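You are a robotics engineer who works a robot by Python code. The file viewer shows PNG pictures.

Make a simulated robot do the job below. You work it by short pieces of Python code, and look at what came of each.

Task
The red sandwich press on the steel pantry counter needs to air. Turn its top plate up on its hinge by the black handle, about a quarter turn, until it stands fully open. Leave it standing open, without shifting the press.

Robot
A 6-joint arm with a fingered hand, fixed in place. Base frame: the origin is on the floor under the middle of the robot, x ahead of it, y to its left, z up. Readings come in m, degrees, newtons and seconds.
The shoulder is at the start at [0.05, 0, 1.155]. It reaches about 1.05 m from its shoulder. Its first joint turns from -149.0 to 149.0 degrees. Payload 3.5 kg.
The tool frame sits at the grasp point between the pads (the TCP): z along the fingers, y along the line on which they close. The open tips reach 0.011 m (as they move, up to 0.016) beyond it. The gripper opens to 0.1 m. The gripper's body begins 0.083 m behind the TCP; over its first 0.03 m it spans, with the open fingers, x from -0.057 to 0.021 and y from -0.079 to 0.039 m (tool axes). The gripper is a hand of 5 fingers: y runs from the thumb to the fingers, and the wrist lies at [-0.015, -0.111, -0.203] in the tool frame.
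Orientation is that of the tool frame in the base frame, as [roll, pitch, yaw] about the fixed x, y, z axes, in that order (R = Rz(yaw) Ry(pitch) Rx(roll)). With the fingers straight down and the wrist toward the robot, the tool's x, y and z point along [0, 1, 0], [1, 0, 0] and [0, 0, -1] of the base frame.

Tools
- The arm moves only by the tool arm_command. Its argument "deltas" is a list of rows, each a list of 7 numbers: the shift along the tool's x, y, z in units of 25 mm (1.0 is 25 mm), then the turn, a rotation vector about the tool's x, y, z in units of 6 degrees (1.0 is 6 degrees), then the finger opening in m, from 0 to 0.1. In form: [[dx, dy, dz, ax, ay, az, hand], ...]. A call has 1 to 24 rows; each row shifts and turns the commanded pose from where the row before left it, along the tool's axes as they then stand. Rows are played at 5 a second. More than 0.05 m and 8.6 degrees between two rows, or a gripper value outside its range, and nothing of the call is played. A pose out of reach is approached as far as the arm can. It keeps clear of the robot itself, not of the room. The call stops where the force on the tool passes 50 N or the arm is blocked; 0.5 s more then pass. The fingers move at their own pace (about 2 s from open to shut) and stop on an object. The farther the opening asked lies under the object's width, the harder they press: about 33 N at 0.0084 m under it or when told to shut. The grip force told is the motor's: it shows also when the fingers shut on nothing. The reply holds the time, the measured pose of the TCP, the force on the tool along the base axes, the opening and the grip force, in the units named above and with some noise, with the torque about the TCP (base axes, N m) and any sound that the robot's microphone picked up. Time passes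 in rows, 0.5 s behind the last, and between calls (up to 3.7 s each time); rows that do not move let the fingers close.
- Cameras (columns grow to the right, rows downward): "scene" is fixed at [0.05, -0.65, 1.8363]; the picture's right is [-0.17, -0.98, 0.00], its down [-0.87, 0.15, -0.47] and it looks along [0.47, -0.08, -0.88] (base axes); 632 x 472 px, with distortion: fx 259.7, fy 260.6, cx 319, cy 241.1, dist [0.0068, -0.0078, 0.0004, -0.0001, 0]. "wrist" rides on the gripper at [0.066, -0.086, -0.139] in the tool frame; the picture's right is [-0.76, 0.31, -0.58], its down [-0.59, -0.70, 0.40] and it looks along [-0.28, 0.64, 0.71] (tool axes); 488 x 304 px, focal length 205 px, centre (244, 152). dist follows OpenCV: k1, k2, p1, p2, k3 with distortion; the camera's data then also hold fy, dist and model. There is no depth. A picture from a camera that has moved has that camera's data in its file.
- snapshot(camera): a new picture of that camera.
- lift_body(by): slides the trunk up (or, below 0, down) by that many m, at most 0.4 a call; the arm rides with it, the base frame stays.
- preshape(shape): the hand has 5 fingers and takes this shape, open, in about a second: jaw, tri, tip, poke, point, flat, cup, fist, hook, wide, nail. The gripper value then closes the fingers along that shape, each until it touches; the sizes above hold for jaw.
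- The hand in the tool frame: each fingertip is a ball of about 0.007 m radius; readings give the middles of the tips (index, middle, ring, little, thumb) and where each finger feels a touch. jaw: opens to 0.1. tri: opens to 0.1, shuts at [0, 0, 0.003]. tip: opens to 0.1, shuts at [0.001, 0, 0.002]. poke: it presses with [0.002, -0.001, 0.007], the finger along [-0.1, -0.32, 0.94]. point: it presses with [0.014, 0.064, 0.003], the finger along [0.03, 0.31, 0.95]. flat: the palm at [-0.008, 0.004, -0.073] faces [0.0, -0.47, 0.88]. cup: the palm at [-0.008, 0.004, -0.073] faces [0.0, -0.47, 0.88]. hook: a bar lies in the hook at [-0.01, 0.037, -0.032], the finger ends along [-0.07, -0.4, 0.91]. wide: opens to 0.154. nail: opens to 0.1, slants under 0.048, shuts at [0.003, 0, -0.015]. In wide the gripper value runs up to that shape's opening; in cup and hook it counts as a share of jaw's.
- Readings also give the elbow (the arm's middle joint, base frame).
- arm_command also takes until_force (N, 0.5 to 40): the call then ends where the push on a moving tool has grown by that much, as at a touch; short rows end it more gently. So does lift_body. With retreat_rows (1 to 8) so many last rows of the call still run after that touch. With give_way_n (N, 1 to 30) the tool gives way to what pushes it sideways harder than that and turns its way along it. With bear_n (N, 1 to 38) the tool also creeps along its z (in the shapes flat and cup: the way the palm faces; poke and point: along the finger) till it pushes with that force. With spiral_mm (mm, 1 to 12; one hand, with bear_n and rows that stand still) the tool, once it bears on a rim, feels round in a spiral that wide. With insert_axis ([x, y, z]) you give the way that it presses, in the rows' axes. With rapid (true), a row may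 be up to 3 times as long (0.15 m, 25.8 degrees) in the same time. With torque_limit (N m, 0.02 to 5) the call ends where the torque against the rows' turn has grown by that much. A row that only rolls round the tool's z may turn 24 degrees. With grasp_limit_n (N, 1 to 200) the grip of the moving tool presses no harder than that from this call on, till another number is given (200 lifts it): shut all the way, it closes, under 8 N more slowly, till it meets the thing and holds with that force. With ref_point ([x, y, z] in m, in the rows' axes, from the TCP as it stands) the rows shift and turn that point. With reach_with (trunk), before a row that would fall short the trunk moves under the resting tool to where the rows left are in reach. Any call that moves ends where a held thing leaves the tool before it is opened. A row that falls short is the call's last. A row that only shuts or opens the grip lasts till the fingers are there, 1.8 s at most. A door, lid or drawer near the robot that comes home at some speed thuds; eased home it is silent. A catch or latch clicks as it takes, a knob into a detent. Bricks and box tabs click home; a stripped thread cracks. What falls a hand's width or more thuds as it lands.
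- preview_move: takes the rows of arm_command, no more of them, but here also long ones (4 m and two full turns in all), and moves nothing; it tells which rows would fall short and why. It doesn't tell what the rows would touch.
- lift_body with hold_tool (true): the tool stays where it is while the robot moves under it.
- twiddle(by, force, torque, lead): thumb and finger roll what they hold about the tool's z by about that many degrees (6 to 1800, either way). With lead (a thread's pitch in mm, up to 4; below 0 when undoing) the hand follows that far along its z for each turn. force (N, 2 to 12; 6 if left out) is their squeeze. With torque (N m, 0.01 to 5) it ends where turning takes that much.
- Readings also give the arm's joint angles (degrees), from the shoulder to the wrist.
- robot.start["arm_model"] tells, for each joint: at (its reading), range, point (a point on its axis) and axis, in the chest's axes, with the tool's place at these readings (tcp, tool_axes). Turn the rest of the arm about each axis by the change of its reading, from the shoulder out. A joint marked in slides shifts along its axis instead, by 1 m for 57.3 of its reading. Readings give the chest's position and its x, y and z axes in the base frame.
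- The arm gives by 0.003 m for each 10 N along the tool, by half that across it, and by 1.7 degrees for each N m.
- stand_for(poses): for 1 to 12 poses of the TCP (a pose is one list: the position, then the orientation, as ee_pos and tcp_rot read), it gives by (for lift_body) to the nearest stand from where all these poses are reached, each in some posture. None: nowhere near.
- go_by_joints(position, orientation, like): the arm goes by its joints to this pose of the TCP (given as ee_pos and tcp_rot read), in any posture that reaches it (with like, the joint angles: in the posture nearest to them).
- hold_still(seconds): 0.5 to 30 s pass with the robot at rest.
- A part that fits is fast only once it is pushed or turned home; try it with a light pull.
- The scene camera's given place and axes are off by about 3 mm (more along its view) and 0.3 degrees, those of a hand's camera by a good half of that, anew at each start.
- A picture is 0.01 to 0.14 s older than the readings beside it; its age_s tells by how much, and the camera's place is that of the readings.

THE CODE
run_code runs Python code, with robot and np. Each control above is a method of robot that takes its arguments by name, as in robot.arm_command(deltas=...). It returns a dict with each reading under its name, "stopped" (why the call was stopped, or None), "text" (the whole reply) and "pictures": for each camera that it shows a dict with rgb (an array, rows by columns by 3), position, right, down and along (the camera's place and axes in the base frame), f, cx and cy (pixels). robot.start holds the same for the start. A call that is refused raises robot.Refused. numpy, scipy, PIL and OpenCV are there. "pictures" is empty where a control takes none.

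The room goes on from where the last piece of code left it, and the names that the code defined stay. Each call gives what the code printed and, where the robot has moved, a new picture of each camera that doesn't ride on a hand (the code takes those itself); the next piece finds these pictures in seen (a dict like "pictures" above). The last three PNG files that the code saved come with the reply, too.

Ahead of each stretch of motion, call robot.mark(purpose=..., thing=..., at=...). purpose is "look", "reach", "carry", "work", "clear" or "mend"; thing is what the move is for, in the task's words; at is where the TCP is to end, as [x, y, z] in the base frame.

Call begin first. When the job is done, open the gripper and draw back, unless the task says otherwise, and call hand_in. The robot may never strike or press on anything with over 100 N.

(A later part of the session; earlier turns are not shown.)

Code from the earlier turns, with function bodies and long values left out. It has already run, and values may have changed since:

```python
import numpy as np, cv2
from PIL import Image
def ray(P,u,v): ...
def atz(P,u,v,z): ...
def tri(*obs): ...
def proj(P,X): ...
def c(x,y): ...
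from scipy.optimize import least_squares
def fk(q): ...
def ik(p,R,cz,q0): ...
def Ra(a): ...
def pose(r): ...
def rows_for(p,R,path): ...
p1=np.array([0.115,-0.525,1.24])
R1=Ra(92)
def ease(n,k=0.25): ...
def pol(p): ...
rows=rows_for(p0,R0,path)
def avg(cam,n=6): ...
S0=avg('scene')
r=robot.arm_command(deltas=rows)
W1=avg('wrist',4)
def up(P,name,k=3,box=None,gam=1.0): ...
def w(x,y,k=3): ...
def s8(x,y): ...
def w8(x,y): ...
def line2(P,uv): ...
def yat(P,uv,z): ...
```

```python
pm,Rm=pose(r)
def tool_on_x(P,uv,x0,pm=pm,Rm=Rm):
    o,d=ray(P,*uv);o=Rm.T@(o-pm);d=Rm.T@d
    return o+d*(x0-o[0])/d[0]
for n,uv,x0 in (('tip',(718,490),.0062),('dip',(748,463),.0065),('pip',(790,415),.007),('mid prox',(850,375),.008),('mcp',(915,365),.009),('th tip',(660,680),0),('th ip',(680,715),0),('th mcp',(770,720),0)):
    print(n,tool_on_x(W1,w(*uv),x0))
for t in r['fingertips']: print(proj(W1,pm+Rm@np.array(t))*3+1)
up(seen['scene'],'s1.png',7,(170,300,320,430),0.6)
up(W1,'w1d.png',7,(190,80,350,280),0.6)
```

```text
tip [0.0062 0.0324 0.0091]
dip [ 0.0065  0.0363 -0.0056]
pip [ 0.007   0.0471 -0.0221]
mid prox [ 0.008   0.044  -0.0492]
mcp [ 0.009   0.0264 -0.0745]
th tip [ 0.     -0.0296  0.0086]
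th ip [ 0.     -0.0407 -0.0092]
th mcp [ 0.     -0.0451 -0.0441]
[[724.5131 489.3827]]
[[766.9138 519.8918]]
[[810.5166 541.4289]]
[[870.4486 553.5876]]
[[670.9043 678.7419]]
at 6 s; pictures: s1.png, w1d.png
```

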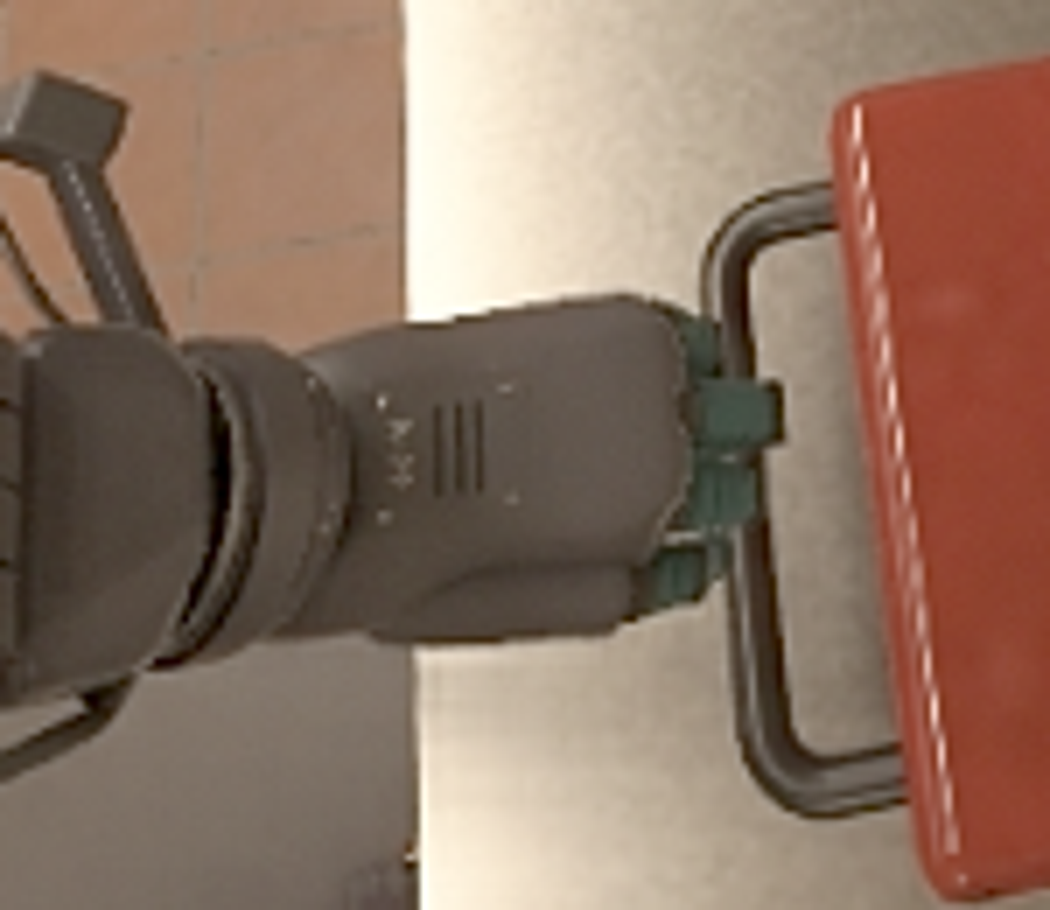

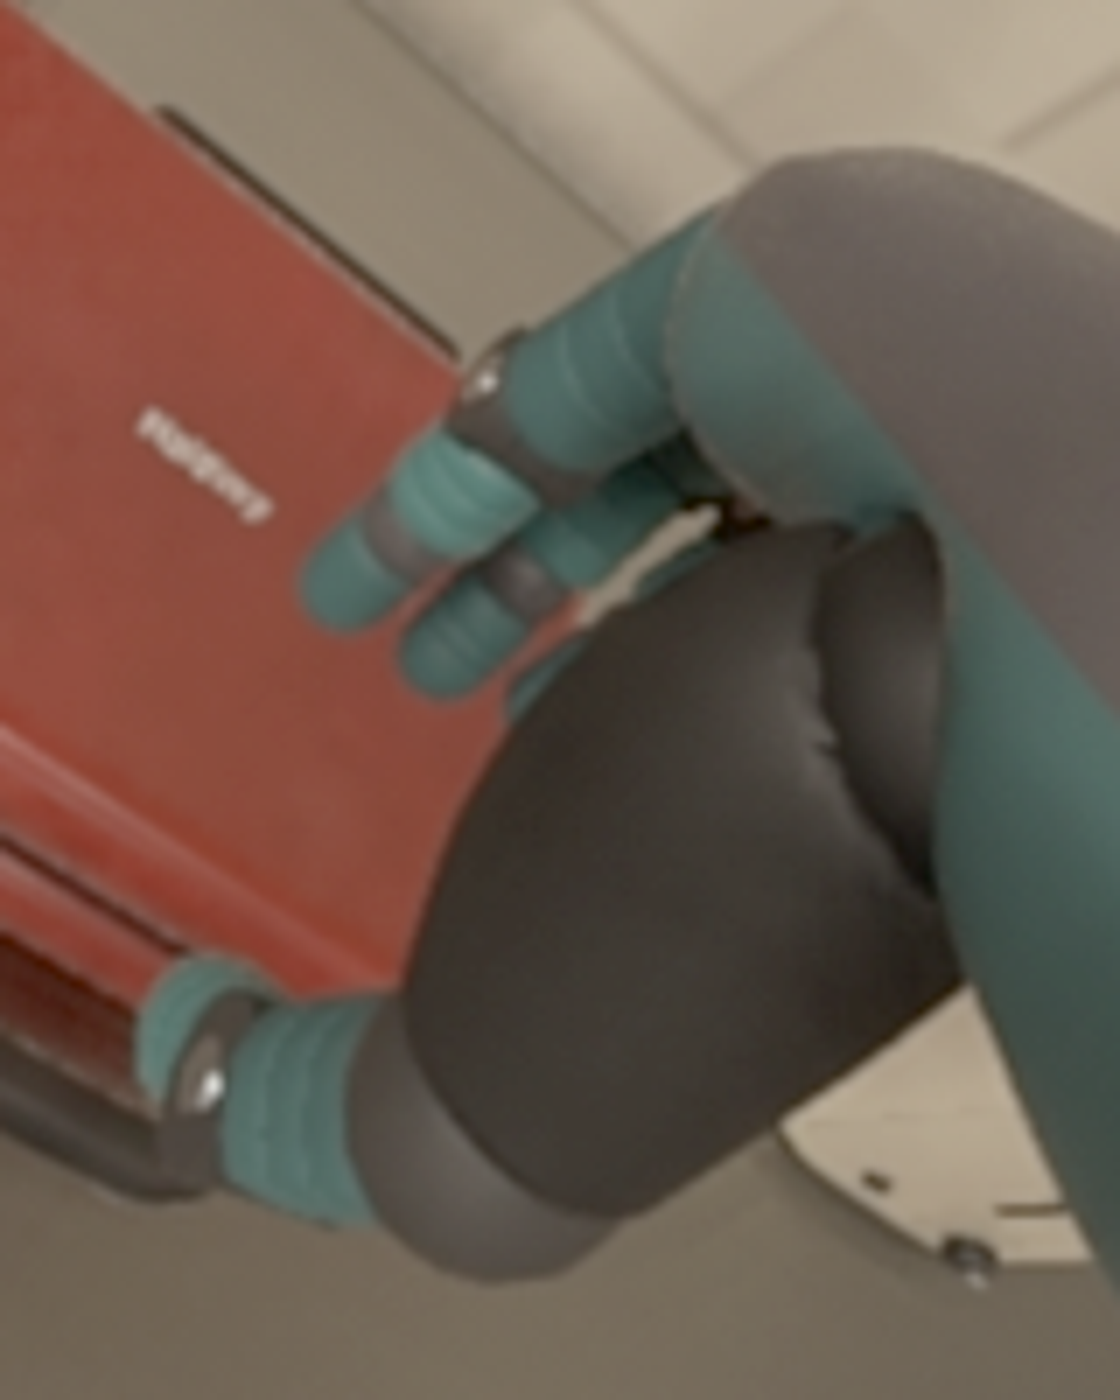

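```python
S1=seen['scene']
def s7(x,y): return (170+(x+.5)/7-.5,300+(y+.5)/7-.5)
for z in (1.26,1.27,1.28):
    print(z,[Rm.T@(atz(S1,*s7(*p),z)-pm) for p in((783,412),(757,490),(722,345))])
q=np.array(r['joint angles'])
for cz in (0.98,0.97,0.96):
    print(cz,ik(np.array([0.115,-0.529,0.986]),Ra(92),cz,q).round(1))
robot.mark(purpose='reach',thing='black handle of the sandwich press',at=[0.115,-0.525,1.05])
r=robot.lift_body(by=-0.19);print(r['text'])
W2=avg('wrist',4);up(W2,'w2.png',3,gam=0.7)
```

```text
1.26 [array([-0.0103,  0.0574, -0.0235]), array([-0.0291,  0.0481, -0.0232]), array([ 0.0107,  0.0417, -0.023 ])]
1.27 [array([-0.0112,  0.0583, -0.0336]), array([-0.0297,  0.0491, -0.0332]), array([ 0.0094,  0.0428, -0.033 ])]
1.28 [array([-0.0122,  0.0591, -0.0436]), array([-0.0303,  0.0501, -0.0433]), array([ 0.0081,  0.0439, -0.0431])]
0.98 [ 83.3 116.4   0.   -0.1  -3.8 -81.6   6.1]
0.97 [ 83.3 117.5   0.    0.1  -3.8 -82.7   6. ]
0.96 [ 83.3 118.5   0.    0.4  -3.8 -83.7   5.9]
time: 8.4
ee_pos: [0.1153, -0.5253, 1.0493]
tcp_rot: [-178.1, 0.0, -0.1]
wrist_force: [-0.3, -0.6, -0.2]
ft_torque: [0.04, 0.02, 0.04]
finger_gap: 0.0456
gripper_force: 0.1
shape: jaw
fingertips: [[0.0062, 0.0303, 0.0042], [-0.0109, 0.0298, 0.003], [-0.0272, 0.0314, 0.0003], [-0.0414, 0.03, -0.0115], [-0.0005, -0.0297, 0.0037]]
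joint angles: [82.9, 124.5, 0.0, 1.9, -4.2, -89.7, 5.9]
elbow: [0.0929, -0.333, 1.1976]
trunk travel left (down, up): [-0.46, 0.25]
chest position: [-0.0032, -0.0005, 0.9652]
chest axes: [[1.0, 0.0, 0.0017], [0.0, 1.0, 0.0004], [-0.0017, -0.0004, 1.0]]
at 8 s; pictures: scene, w2.png
```

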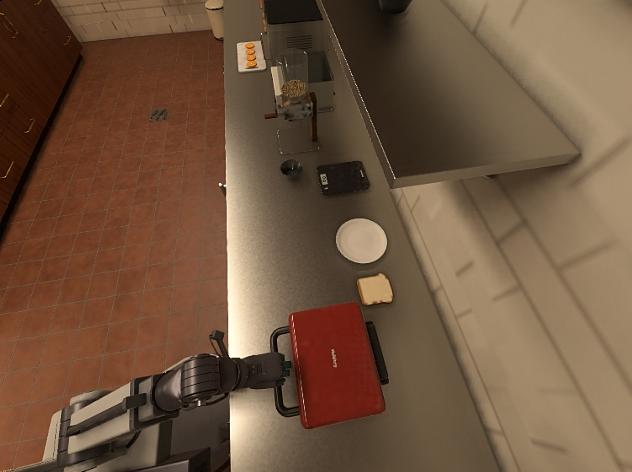

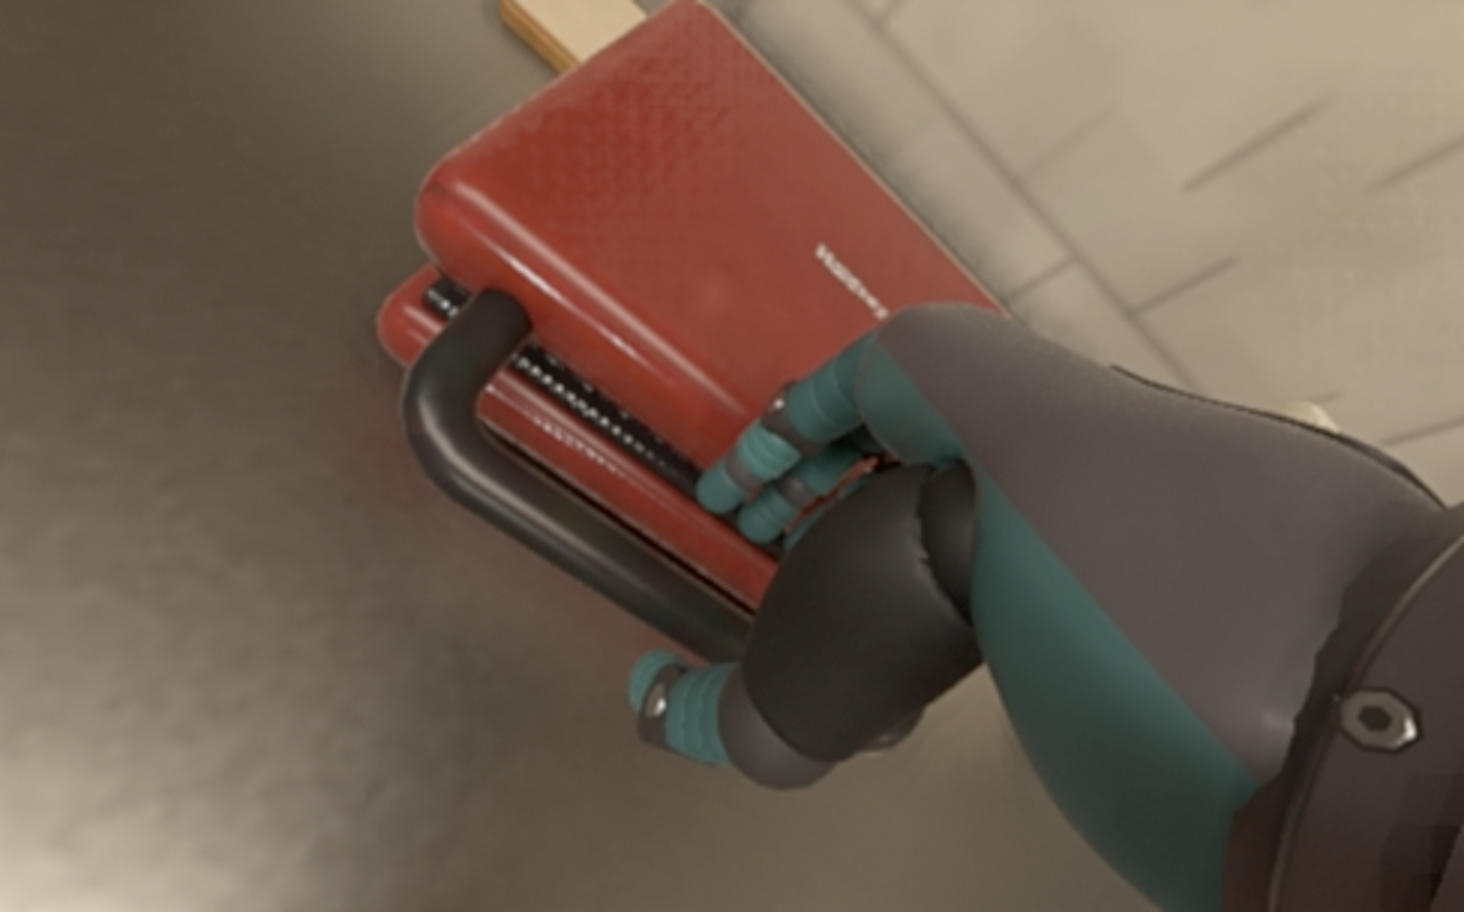

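```python
for z in (0.995,1.0,1.005):
    o=[atz(W2,*w(*p),z) for p in((480,518),(600,597),(700,657))];i=[atz(W2,*w(*p),z) for p in((540,482),(640,547),(740,615))]
    print(z,np.array(o)[:,1],np.array(i)[:,1])
print('leg root',tri((S0,*c(232,298)),(W1,*w(402,497)),(W2,*w(505,305))))
print('logo a',tri((W1,*w(630,420)),(W2,*w(819,249))))
im=cv2.resize((255*(W2['rgb']/255.)**.7).astype(np.uint8),None,fx=3,fy=3,interpolation=cv2.INTER_CUBIC)
for x in np.arange(0.08,0.19,0.02):
    for a in np.radians(np.arange(0,360,30)):
        u=proj(W2,np.array([x,-0.532+.0105*np.cos(a),1.0+.0105*np.sin(a)]))[0]*3+1
        cv2.circle(im,tuple(int(k) for k in u),2,(0,255,0),-1)
Image.fromarray(im).save('w2o.png')
up(seen['scene'],'s2.png',8,(220,310,330,425),0.6)
```

```text
0.995 [-0.523  -0.5223 -0.5235] [-0.5452 -0.5462 -0.5462]
1.0 [-0.521  -0.5203 -0.5215] [-0.5426 -0.5435 -0.5436]
1.005 [-0.5189 -0.5183 -0.5194] [-0.54   -0.5409 -0.541 ]
leg root (array([ 0.2075, -0.5816,  1.0125]), [np.float64(0.003453346107320382), np.float64(0.001855336851121928), np.float64(0.002967063292516064)])
logo a (array([ 0.1273, -0.6966,  1.0419]), [np.float64(0.0003463106762356585), np.float64(0.0003463106762356222)])
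at 8 s; pictures: w2o.png, s2.png
```

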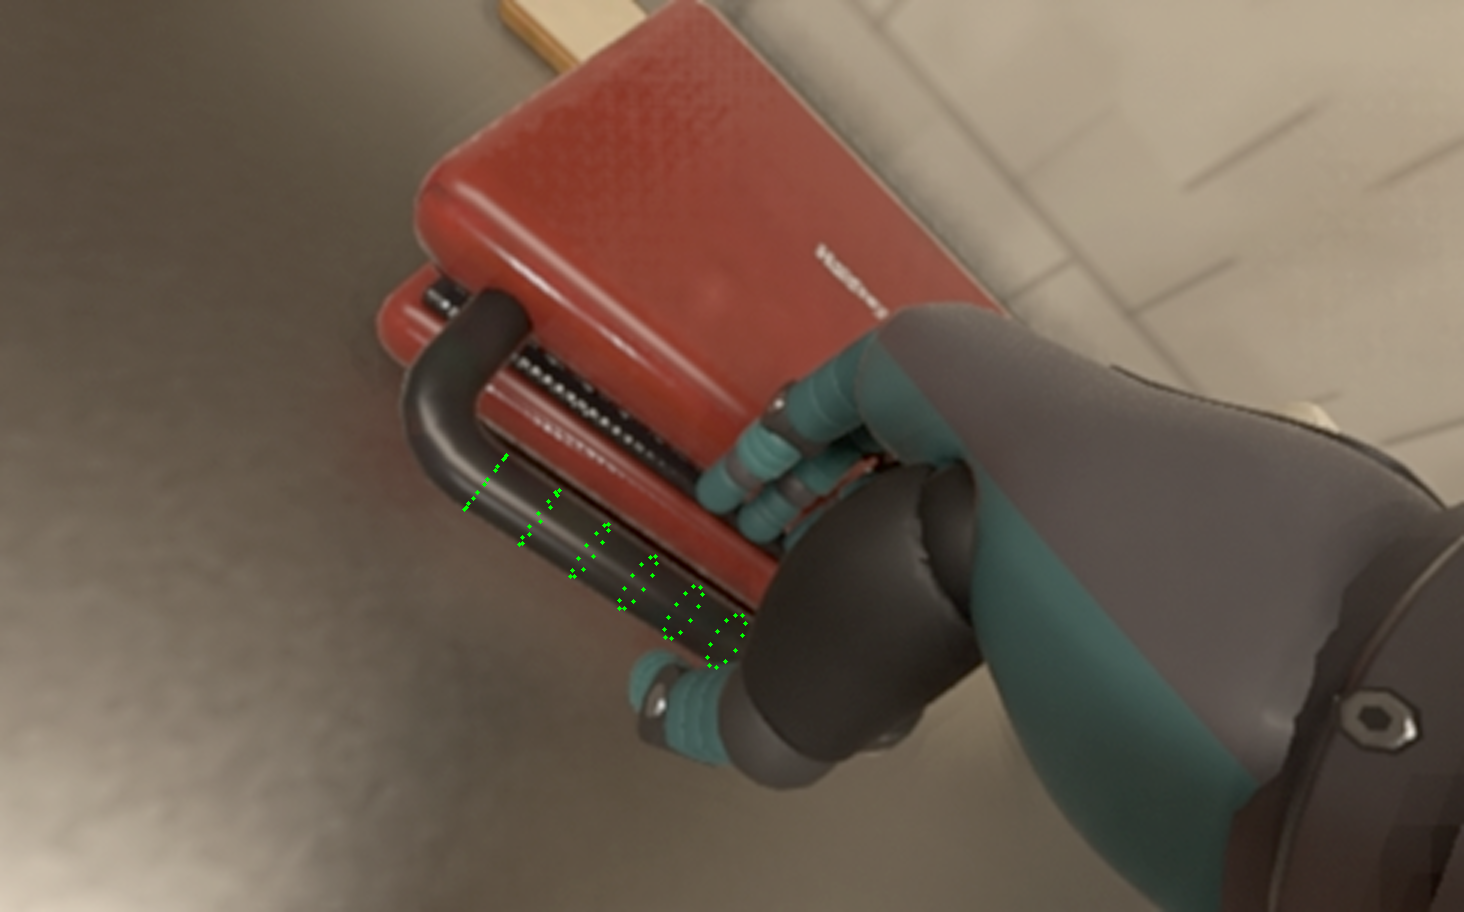

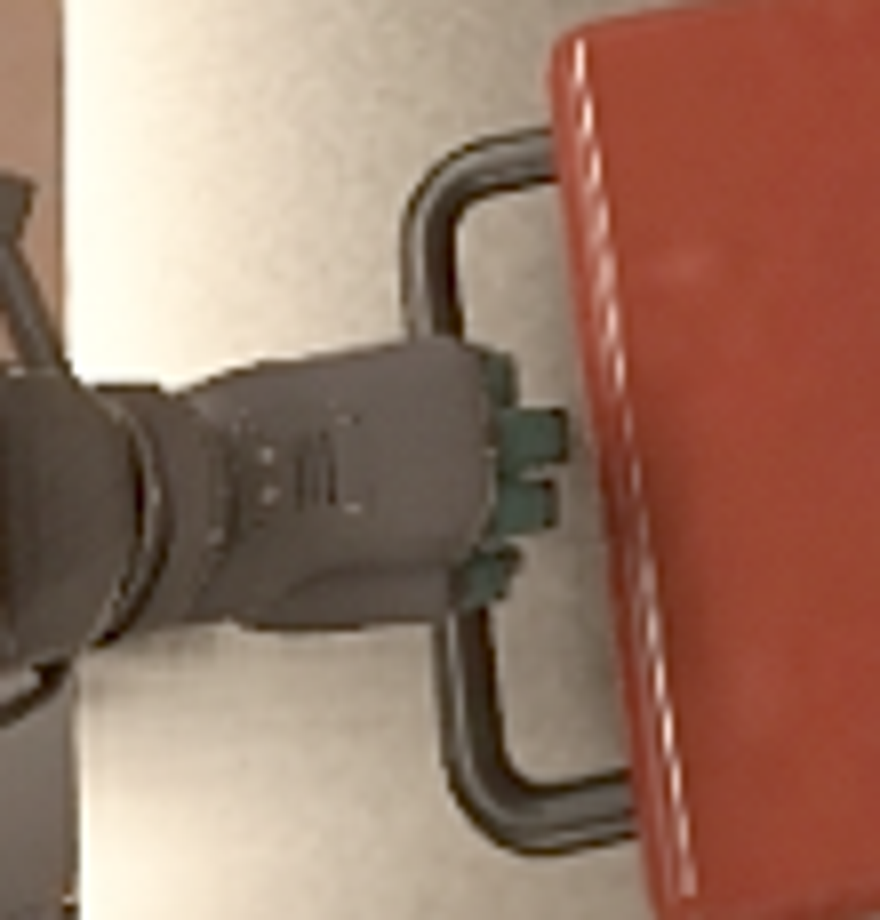

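```python
R1=Ra(92)
pc=np.array([0.115,-0.525,1.050])
way=[(-.526,1.043,.040),(-.5275,1.031,.038),(-.5285,1.017,.038),(-.529,1.005,.038),(-.529,.996,.034),(-.5295,.990,.028),(-.5305,.987,.020),(-.531,.986,.012),(-.5315,.986,.007),(-.5315,.986,.007),(-.5315,.986,.007)]
path=[(np.array([.115,y,z]),R1,g) for y,z,g in way]
rows=rows_for(pc,R1,path)
pv=robot.preview_move(deltas=rows)['text'];print(pv)
if 'every row is in reach' in pv:
    robot.mark(purpose='reach',thing='black handle of the sandwich press',at=[.115,-.5315,.986])
    r=robot.arm_command(deltas=rows);print(r['text']);pc=path[-1][0]
    W3=avg('wrist',3);up(W3,'w3.png',3,gam=0.7)
```

```text
every row is in reach
fingertips at the last pose, as now bent (base frame): [[0.12, -0.561, 0.979], [0.103, -0.561, 0.98], [0.087, -0.562, 0.983], [0.072, -0.561, 0.995], [0.115, -0.501, 0.982]]
time: 11.3
ee_pos: [0.1144, -0.531, 0.9841]
tcp_rot: [-177.9, 0.0, -0.3]
wrist_force: [1.0, -2.0, 0.2]
mean force: [0.03, 0.36, -0.2]
ft_torque: [0.08, 0.03, -0.07]
finger_gap: 0.0096
gripper_force: 15.8
shape: jaw
fingertips: [[0.0049, 0.0112, 0.0039], [-0.0109, 0.0062, 0.0003], [-0.0272, 0.0094, 0.0006], [-0.043, 0.0167, -0.0108], [0.0008, -0.004, -0.0011]]
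touch: [[0.0059, 0.0116, -0.0198], -, -, -, [0.0009, -0.0085, -0.0149]]
joint angles: [83.0, 117.7, 0.0, 0.3, -4.2, -83.1, 6.4]
elbow: [0.092, -0.3402, 1.1461]
joints allow a turn about the tool's z of: [80.0, -60.0]
trunk travel left (down, up): [-0.46, 0.25]
chest position: [-0.003, -0.0008, 0.9652]
chest axes: [[1.0, 0.0, 0.0016], [0.0, 1.0, 0.0007], [-0.0016, -0.0007, 1.0]]
at 11 s; pictures: scene, w3.png
```

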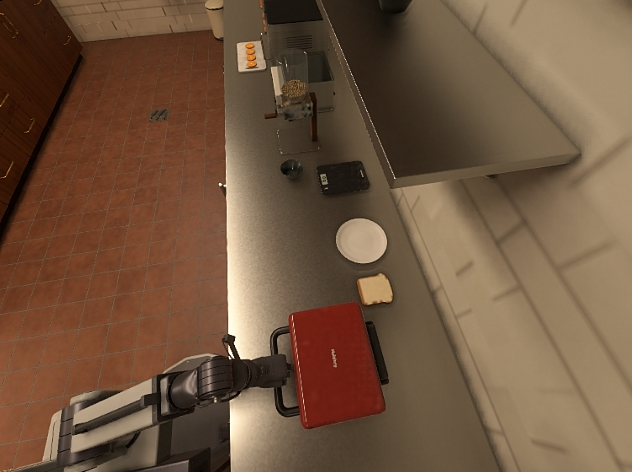

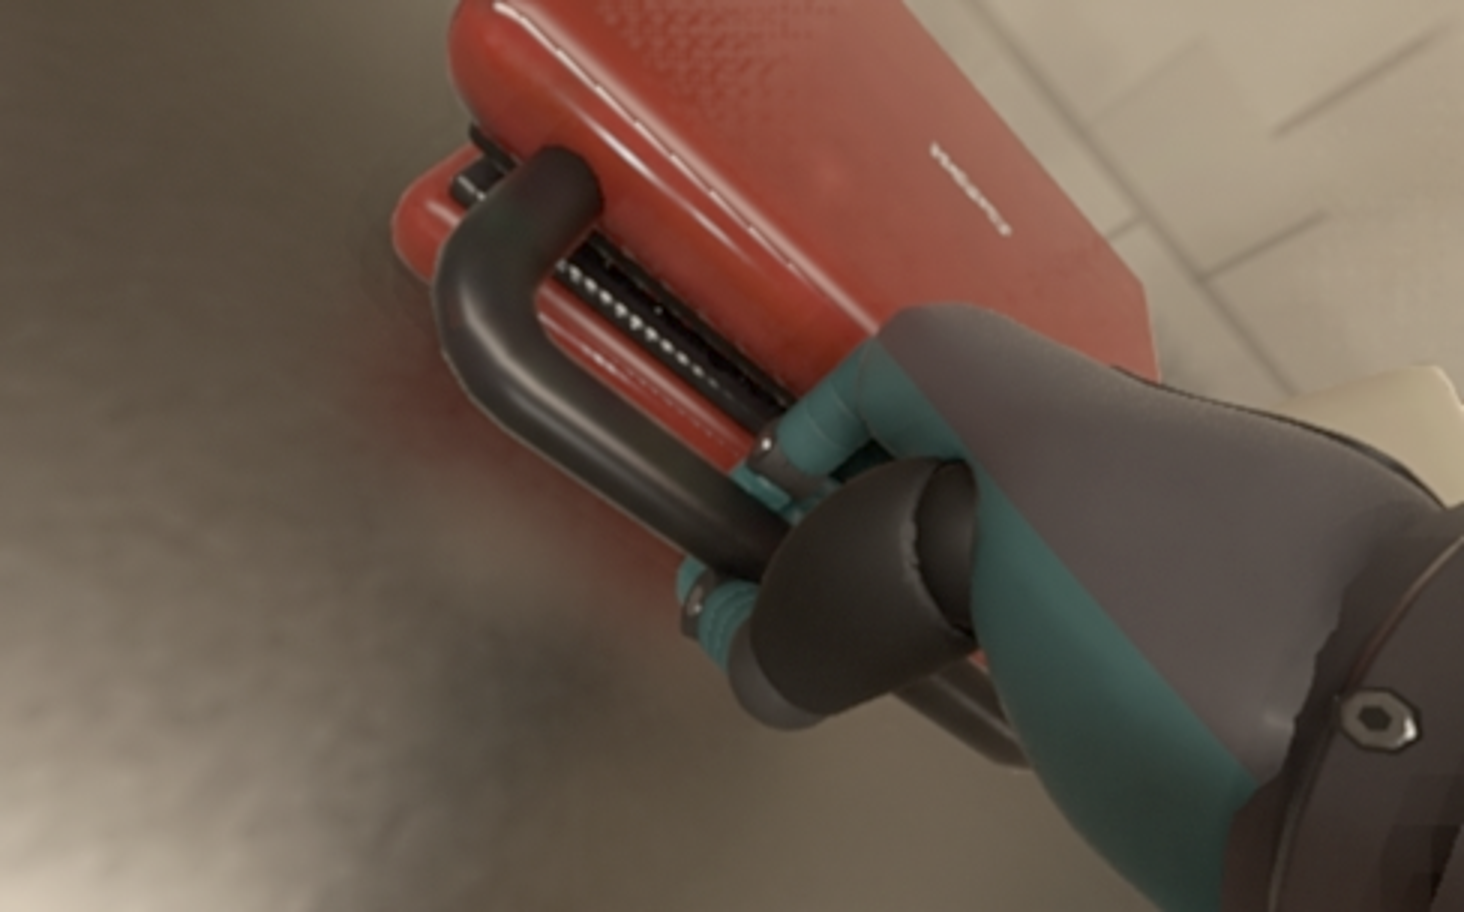

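```python
off=np.array([0,0.001,-0.020])
H=np.array([-0.830,1.001])
b0=pc+R1@off
rad0=np.hypot(*(b0[1:]-H));ph0=np.degrees(np.arctan2(b0[2]-H[1],b0[1]-H[0]));print(b0,rad0,ph0)
def arc(ph,a,rad):
    R=Ra(a);b=np.array([0.115,H[0]+rad*np.cos(np.radians(ph)),H[1]+rad*np.sin(np.radians(ph))]);return b-R@off,R
path=[]
for s_ in ease(18,0.3):
    P,Q=arc(ph0+(45-ph0)*s_,92-4*s_,rad0-0.001*s_);path.append((P,Q,0.007))
path+= [path[-1]]*2
rows=rows_for(pc,R1,path)
pv=robot.preview_move(deltas=rows)['text'];print(pv)
if 'every row is in reach' in pv:
    robot.mark(purpose='work',thing='top plate of the sandwich press, by its black handle',at=[float(x) for x in path[-1][0]])
    r=robot.arm_command(deltas=rows);print(r['text']);pc,Rc=path[-1][:2];print(pc)
    W4=avg('wrist',3);up(W4,'w4.png',3,gam=0.7)
```

```text
[ 0.115  -0.5332  1.006 ] 0.296843942458544 0.9560390874883954
every row is in reach
fingertips at the last pose, as now bent (base frame): [[0.119, -0.632, 1.185], [0.103, -0.626, 1.188], [0.087, -0.63, 1.188], [0.071, -0.636, 1.2], [0.115, -0.617, 1.189]]
time: 15.8
ee_pos: [0.115, -0.6215, 1.1859]
tcp_rot: [178.6, 0.0, 0.0]
wrist_force: [0.3, -5.4, -10.2]
mean force: [0.17, -5.08, -9.17]
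ft_torque: [0.17, 0.07, 0.1]
finger_gap: 0.0086
gripper_force: 12.0
shape: jaw
fingertips: [[0.006, 0.0117, 0.0036], [-0.0106, 0.0074, 0.0005], [-0.0279, 0.0083, 0.0012], [-0.0425, 0.0166, -0.0103], [0.0015, -0.0036, 0.0006]]
touch: [[0.0075, 0.0106, -0.0189], -, [-0.0295, 0.0098, -0.0163], [-0.0431, 0.0121, -0.0205], [0.0008, -0.0079, -0.015]]
joint angles: [84.1, 129.9, 0.0, 10.2, -3.8, -91.5, 4.5]
elbow: [0.0929, -0.4273, 1.3239]
joints allow a turn about the tool's z of: [70.0, -60.0]
trunk travel left (down, up): [-0.46, 0.25]
chest position: [-0.0016, -0.0018, 0.9641]
chest axes: [[1.0, 0.0, 0.0016], [0.0, 1.0, 0.0018], [-0.0016, -0.0018, 1.0]]
[ 0.115  -0.6205  1.1902]
at 16 s; pictures: scene, w4.png
```

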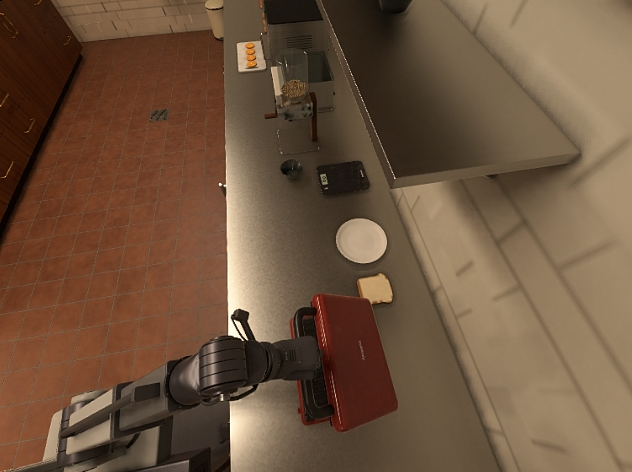

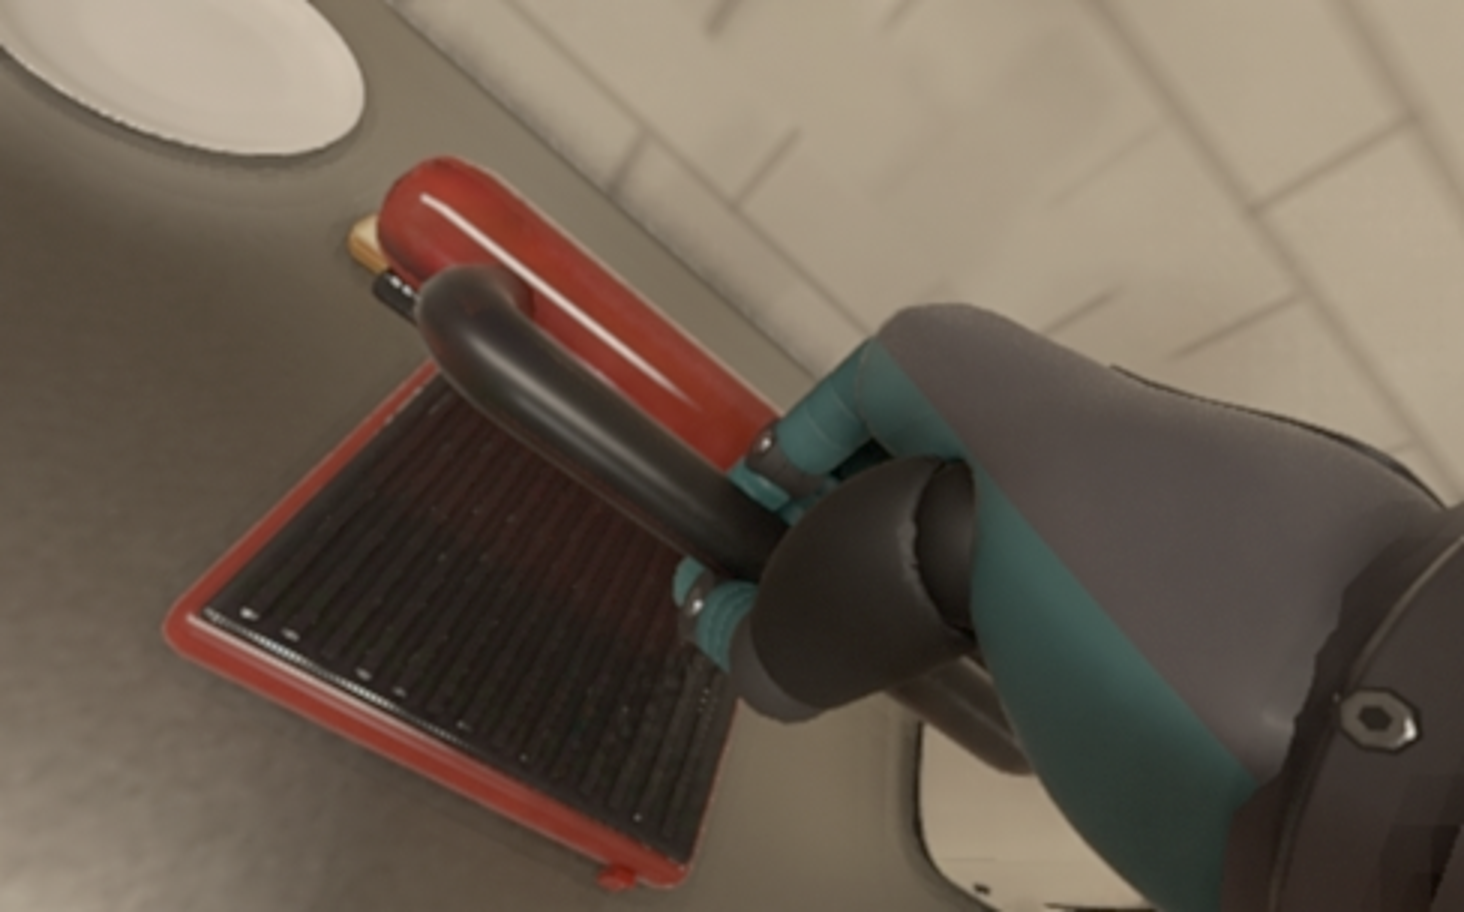

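```python
S4=avg('scene',4)
up(S4,'s4.png',7,(270,285,410,445),0.6)
print('base corner',tri((W1,*w(333,481)),(W2,*w(377,322)),(W3,*w(392,225))))
print('base corner W4',atz(W4,*w(163,628),0.945))
print('plate corner',tri((W2,*w(424,294)),(W3,*w(451,187))), tri((W2,*w(424,294)),(W3,*w(451,187)),(W4,*w(203,610))))
print('logo',tri((S0,*s8(580,433)),(W1,*w8(885,555)),(W2,*w(819,249)),(W3,*w(934,147))))
print('logo',tri((S0,*s8(602,580)),(W1,*w8(1022,668)),(W3,*w(1007,232))))
```

```text
base corner (array([ 0.2509, -0.5902,  0.9447]), [np.float64(3.976299849153362e-05), np.float64(0.0008116381768135377), np.float64(0.000848789988272699)])
base corner W4 [ 0.2511 -0.5871  0.945 ]
plate corner (array([ 0.242 , -0.6015,  0.964 ]), [np.float64(0.0006734513348479496), np.float64(0.0006734513348478657)]) (array([ 0.24  , -0.5962,  0.9704]), [np.float64(0.0008864406992298362), np.float64(0.0009758637800195379), np.float64(0.00028011457824746774)])
logo (array([ 0.1257, -0.7009,  1.0397]), [np.float64(0.0010787054776685726), np.float64(0.0015089818770466063), np.float64(0.0005376673883904061), np.float64(0.001094178216747342)])
logo (array([ 0.0793, -0.6994,  1.0389]), [np.float64(0.0019523875607476064), np.float64(0.0012961096383022049), np.float64(0.001300520722796101)])
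at 16 s; pictures: s4.png
```

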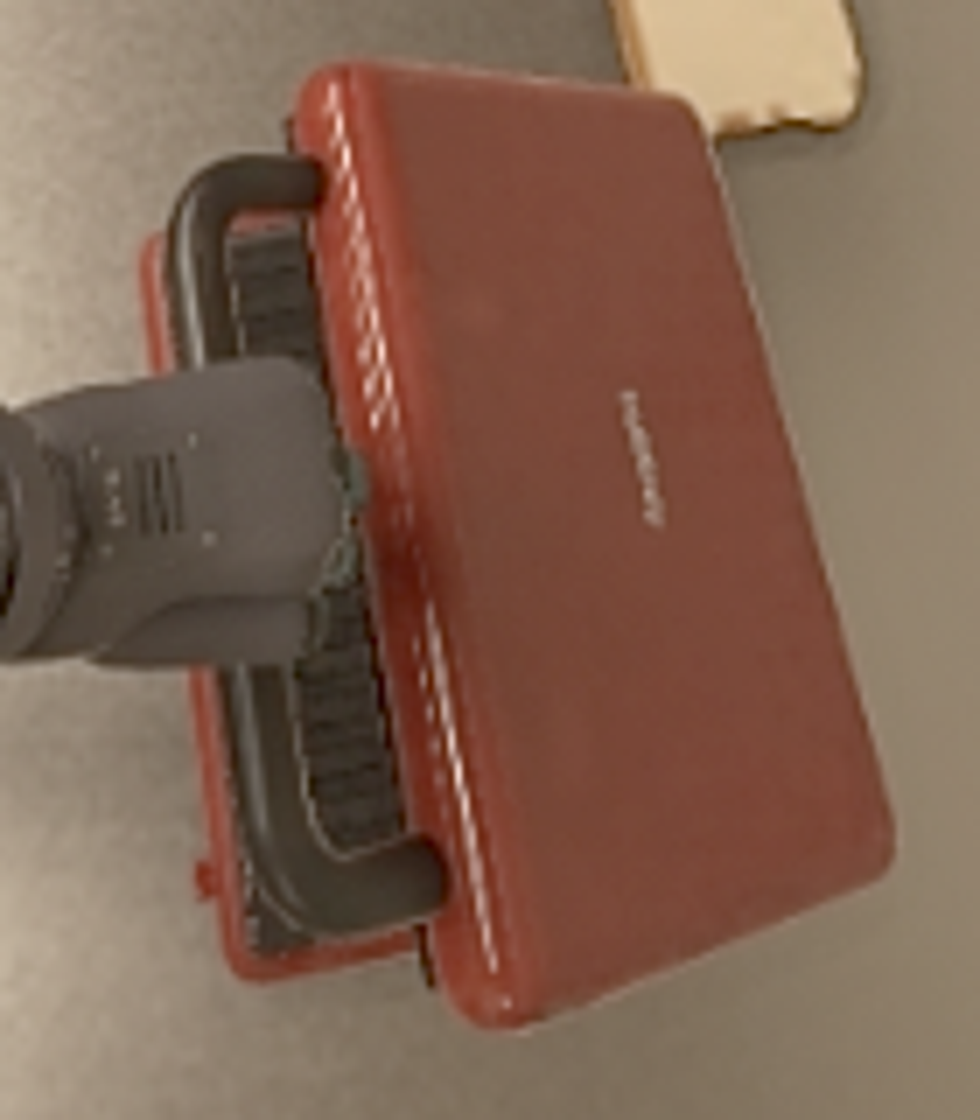

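```python
def s47(x,y): return (270+(x+.5)/7-.5,285+(y+.5)/7-.5)
def rot2(p,Hh,th):
    c_,s_=np.cos(np.radians(th)),np.sin(np.radians(th));d=np.array(p[-2:])-Hh
    return Hh+np.array([c_*d[0]-s_*d[1],s_*d[0]+c_*d[1]])
pm4,Rm4=pose(r);bar4=pm4+Rm4@np.array([0,0.001,-0.0195]);print(bar4)
L0=[atz(S0,*s8(580,433),1.039),atz(S0,*s8(602,580),1.039)]
for bz in (1.001,1.004):
    def f(x):
        Hh=x[:2];res=list((rot2([-0.5325,bz],Hh,x[2])-bar4[1:])*1000)
        for L,uv in zip(L0,(s47(627,392),s47(655,525))):
            res+=list((proj(S4,np.r_[L[0],rot2(L,Hh,x[2])])[0]-uv)*2)
        return np.r_[res,(x[0]+0.83)/0.005]
    o=least_squares(f,[-.83,1.0,45]);print(bz,o.x,o.fun.round(1))
print('base front S',[atz(S4,*s47(*p),0.945) for p in((141,275),(190,680),(221,940))])
for z in (0.925,0.935,0.945):
    print(z,'W1',[atz(W1,*w8(*p),z)[1].round(4) for p in((150,797),(400,945),(800,1210))],'W2',[atz(W2,*w(*p),z)[1].round(4) for p in((400,363),(600,502),(740,606))],'W4',[atz(W4,*w(*p),z)[1].round(4) for p in((200,669),(400,770),(560,848))])
```

```text
[ 0.115  -0.622   1.2054]
1.001 [-0.8301  0.9925 44.0191] [ 0.   0.  -0.1 -0.2  0.3  1.3 -0. ]
1.004 [-0.8326  0.9909 43.0645] [-0.3 -0.1 -0.3 -0.2  0.1  1.3 -0.5]
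base front S [array([ 0.2329, -0.5835,  0.945 ]), array([ 0.0618, -0.5839,  0.945 ]), array([-0.0323, -0.5839,  0.945 ])]
0.925 W1 [np.float64(-0.5892), np.float64(-0.5898), np.float64(-0.5843)] W2 [np.float64(-0.5913), np.float64(-0.591), np.float64(-0.5874)] W4 [np.float64(-0.5819), np.float64(-0.5805), np.float64(-0.5805)]
0.935 W1 [np.float64(-0.586), np.float64(-0.5866), np.float64(-0.5812)] W2 [np.float64(-0.5857), np.float64(-0.5854), np.float64(-0.582)] W4 [np.float64(-0.5806), np.float64(-0.5793), np.float64(-0.5793)]
0.945 W1 [np.float64(-0.5828), np.float64(-0.5834), np.float64(-0.5781)] W2 [np.float64(-0.5801), np.float64(-0.5798), np.float64(-0.5766)] W4 [np.float64(-0.5794), np.float64(-0.5781), np.float64(-0.578)]
at 16 s; pictures: none, as the robot has not moved
```

```python
H=np.array([-0.831,0.9915])
bc=pc+Rc@off
radc=np.hypot(*(bc[1:]-H));phc=np.degrees(np.arctan2(bc[2]-H[1],bc[1]-H[0]));print(radc,phc)
def a_of(ph): return float(np.interp(ph,[phc,65,82,95,105,112],[88,79,68,58,48,38]))
RAD=0.2993
path=[]
for s_ in ease(16,0.3):
    ph=phc+(82-phc)*s_
    P,Q=arc(ph,a_of(ph),radc+(RAD-radc)*min(1,s_*5));path.append((P,Q,0.007))
path+=[path[-1]]*4
rows=rows_for(pc,Rc,path)
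q=np.array(r['joint angles'])
for ph in (65,82,95,105,112): print(ph,ik(*arc(ph,a_of(ph),RAD),0.965,q).round(1))
pv=robot.preview_move(deltas=rows)['text'];print(pv)
def rep(r):
    p,R=pose(r);b=p+R@off;d=b[1:]-H;ph=np.arctan2(d[1],d[0]);F=np.array(r.get('mean force',r['wrist_force']))
    print('bar',b,'rad',np.hypot(*d).round(4),'ph',np.degrees(ph).round(1),'Frad',(F[1]*np.cos(ph)+F[2]*np.sin(ph)).round(2),'Ftan',(-F[1]*np.sin(ph)+F[2]*np.cos(ph)).round(2))
if 'every row is in reach' in pv:
    robot.mark(purpose='work',thing='top plate of the sandwich press, by its black handle',at=[float(x) for x in path[-1][0]])
    r=robot.arm_command(deltas=rows);print(r['text']);pc,Rc=path[-1][:2];print(pc);rep(r)
    W5=avg('wrist',3);up(W5,'w5.png',3,gam=0.7);S5=avg('scene',4);up(S5,'s5.png',6,(270,270,450,445),0.6)
```

```text
0.30332811723446873 46.13538280943497
65 [ 84.9 129.1   0.   13.9  -3.8 -81.2   4. ]
82 [ 85.4 126.    0.   16.3  -4.3 -67.2   4.1]
95 [ 85.7 122.2   0.   17.7  -5.  -53.4   4.5]
105 [ 85.9 118.1   0.   18.3  -6.3 -39.3   5.7]
112 [ 86.1 114.1   0.   18.4  -9.1 -25.4   8.4]
every row is in reach
fingertips at the last pose, as now bent (base frame): [[0.12, -0.807, 1.269], [0.103, -0.802, 1.269], [0.086, -0.803, 1.269], [0.071, -0.805, 1.283], [0.115, -0.792, 1.266]]
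time: 21.1
ee_pos: [0.1146, -0.7946, 1.267]
tcp_rot: [158.0, 0.0, -0.3]
wrist_force: [0.9, 0.0, -1.9]
mean force: [0.28, 0.1, -1.84]
ft_torque: [0.0, 0.02, 0.09]
finger_gap: 0.0106
gripper_force: 5.0
shape: jaw
fingertips: [[0.0058, 0.0079, 0.0021], [-0.0109, 0.0118, 0.003], [-0.0276, 0.0086, -0.0001], [-0.043, 0.0105, -0.0112], [0.0007, -0.0086, 0.0013]]
touch: [-, -, -, [-0.0437, 0.0072, -0.0249], [0.0002, -0.0153, -0.0198]]
joint angles: [85.1, 126.1, 0.0, 16.2, -4.8, -67.2, 4.5]
elbow: [0.0978, -0.5326, 1.3558]
joints allow a turn about the tool's z of: [60.0, -50.0]
trunk travel left (down, up): [-0.46, 0.25]
chest position: [-0.0024, -0.0003, 0.9632]
chest axes: [[1.0, 0.0, 0.0017], [0.0, 1.0, 0.0009], [-0.0017, -0.0009, 1.0]]
[ 0.115  -0.7959  1.269 ]
bar [ 0.1146 -0.788   1.2859] rad 0.2975 ph 81.7 Frad -1.81 Ftan -0.36
at 21 s; pictures: scene, w5.png, s5.png
```

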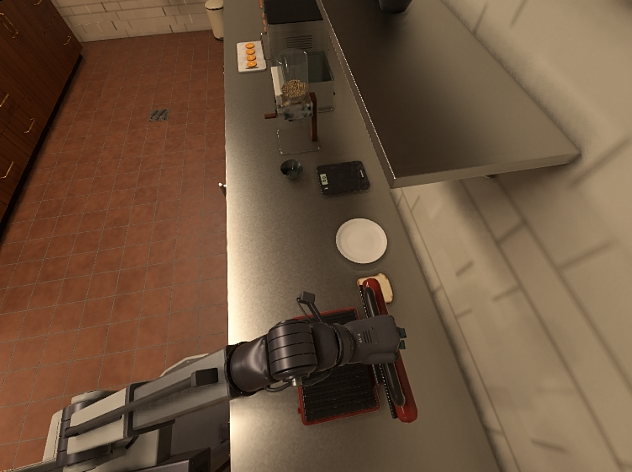

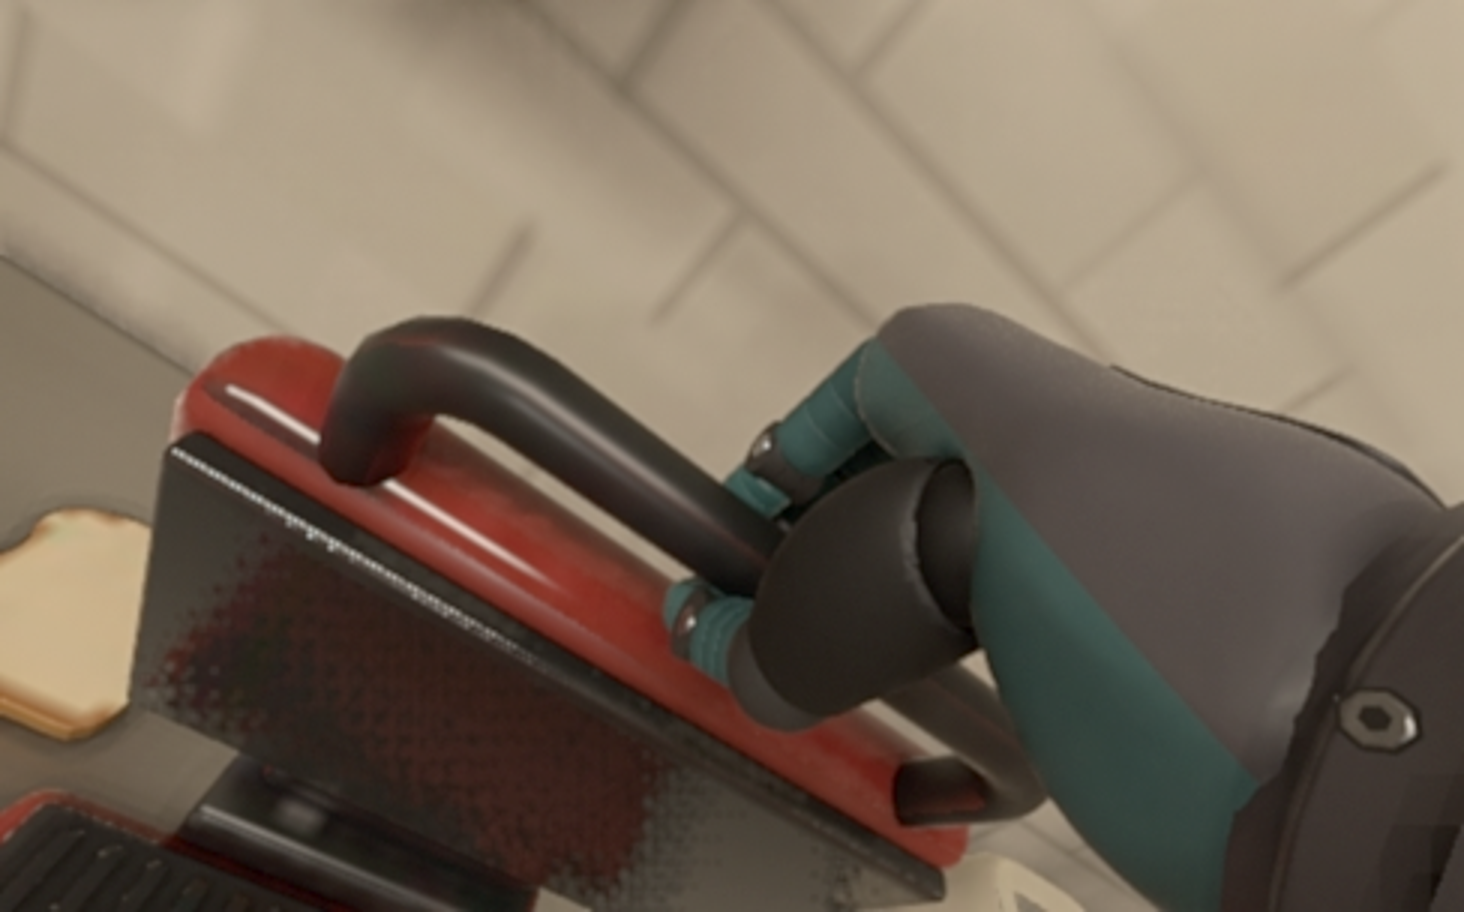

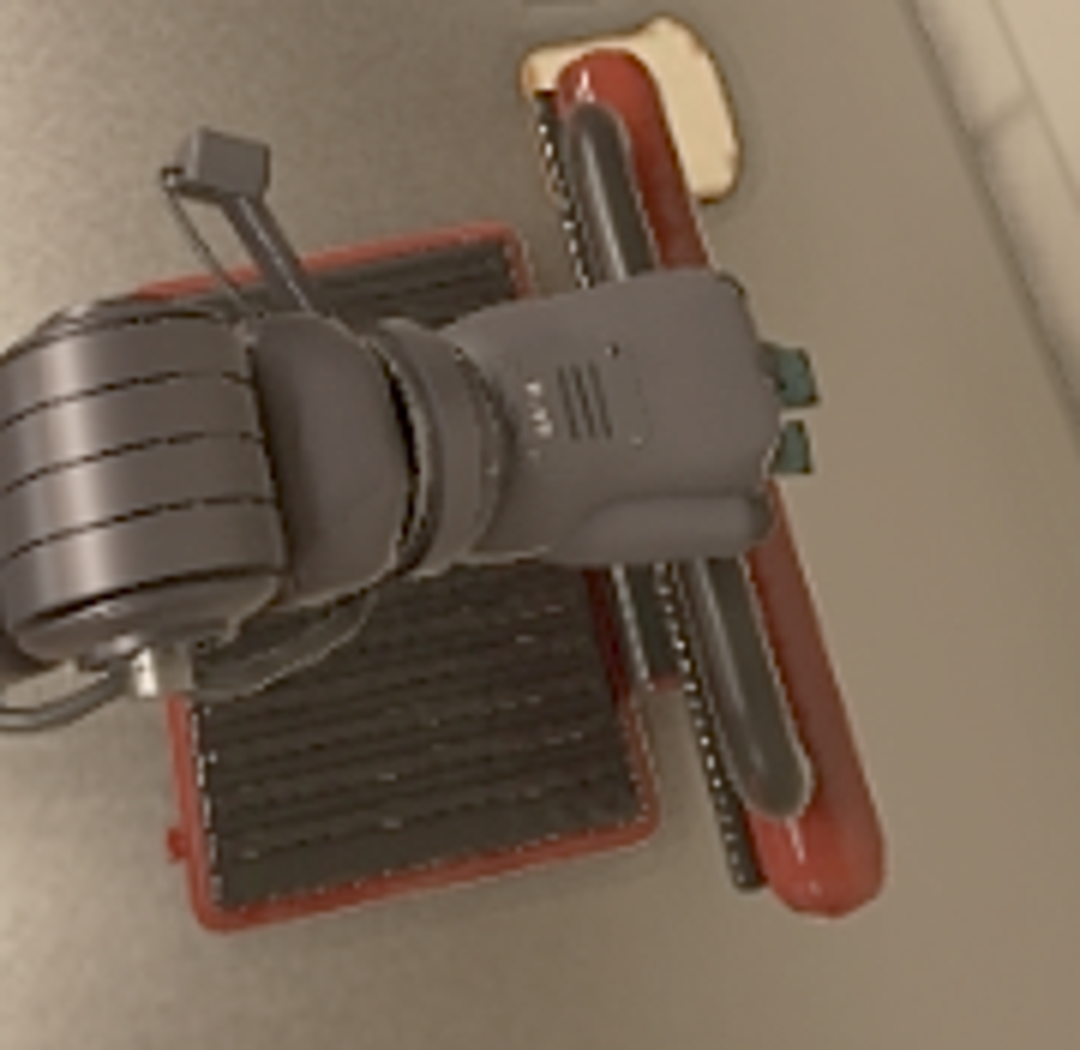

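```python
path=[]
for ph in np.linspace(82,100,25)[1:]:
    P,Q=arc(ph,a_of(ph),RAD);path.append((P,Q,0.007))
rows=rows_for(pc,Rc,path)
pv=robot.preview_move(deltas=rows)['text'];print(pv)
if 'every row is in reach' in pv:
    robot.mark(purpose='work',thing='top plate of the sandwich press, by its black handle',at=[float(x) for x in path[-1][0]])
    r=robot.arm_command(deltas=rows,until_force=3);print(r['text'],r['stopped']);print(path[-1][0]);rep(r)
    if r['stopped'] is None: pc,Rc=path[-1][:2]
    W6=avg('wrist',3);up(W6,'w6.png',3,gam=0.7);S6=avg('scene',4);up(S6,'s6.png',6,(270,270,450,445),0.6)
    print(np.mean([robot.snapshot(camera='wrist').get('wrist_force',[np.nan]*3) for _ in range(10)],0))
```

```text
every row is in reach
fingertips at the last pose, as now bent (base frame): [[0.12, -0.902, 1.272], [0.103, -0.904, 1.272], [0.086, -0.9, 1.273], [0.071, -0.895, 1.283], [0.115, -0.887, 1.261]]
time: 26.2
ee_pos: [0.1151, -0.8858, 1.2691]
tcp_rot: [144.3, -0.1, 0.1]
wrist_force: [-0.9, -0.8, 0.1]
ft_torque: [0.03, 0.04, 0.06]
finger_gap: 0.0082
gripper_force: 0.1
shape: jaw
fingertips: [[0.006, 0.0115, 0.0033], [-0.0109, 0.0118, 0.003], [-0.0275, 0.0116, -0.0007], [-0.0433, 0.0132, -0.0107], [-0.0003, -0.0105, 0.0028]]
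touch: [-, -, -, [-0.0442, 0.009, -0.0275], -]
joint angles: [85.7, 120.9, 0.0, 17.7, -5.3, -48.3, 4.7]
elbow: [0.0986, -0.5902, 1.3176]
joints allow a turn about the tool's z of: [40.0, -30.0]
trunk travel left (down, up): [-0.46, 0.25]
chest position: [-0.0026, -0.0004, 0.9632]
chest axes: [[1.0, 0.0, 0.0018], [0.0, 1.0, 0.001], [-0.0018, -0.001, 1.0]]
stopped in row 24: the held thing left the tool; the commanded pose is now the measured one stopped in row 24: the held thing left the tool; the commanded pose is now the measured one
[ 0.115  -0.8942  1.2697]
bar [ 0.1151 -0.8749  1.2859] rad 0.2977 ph 98.5 Frad 0.22 Ftan 0.78
[nan nan nan]
at 26 s; pictures: scene, w6.png, s6.png
```

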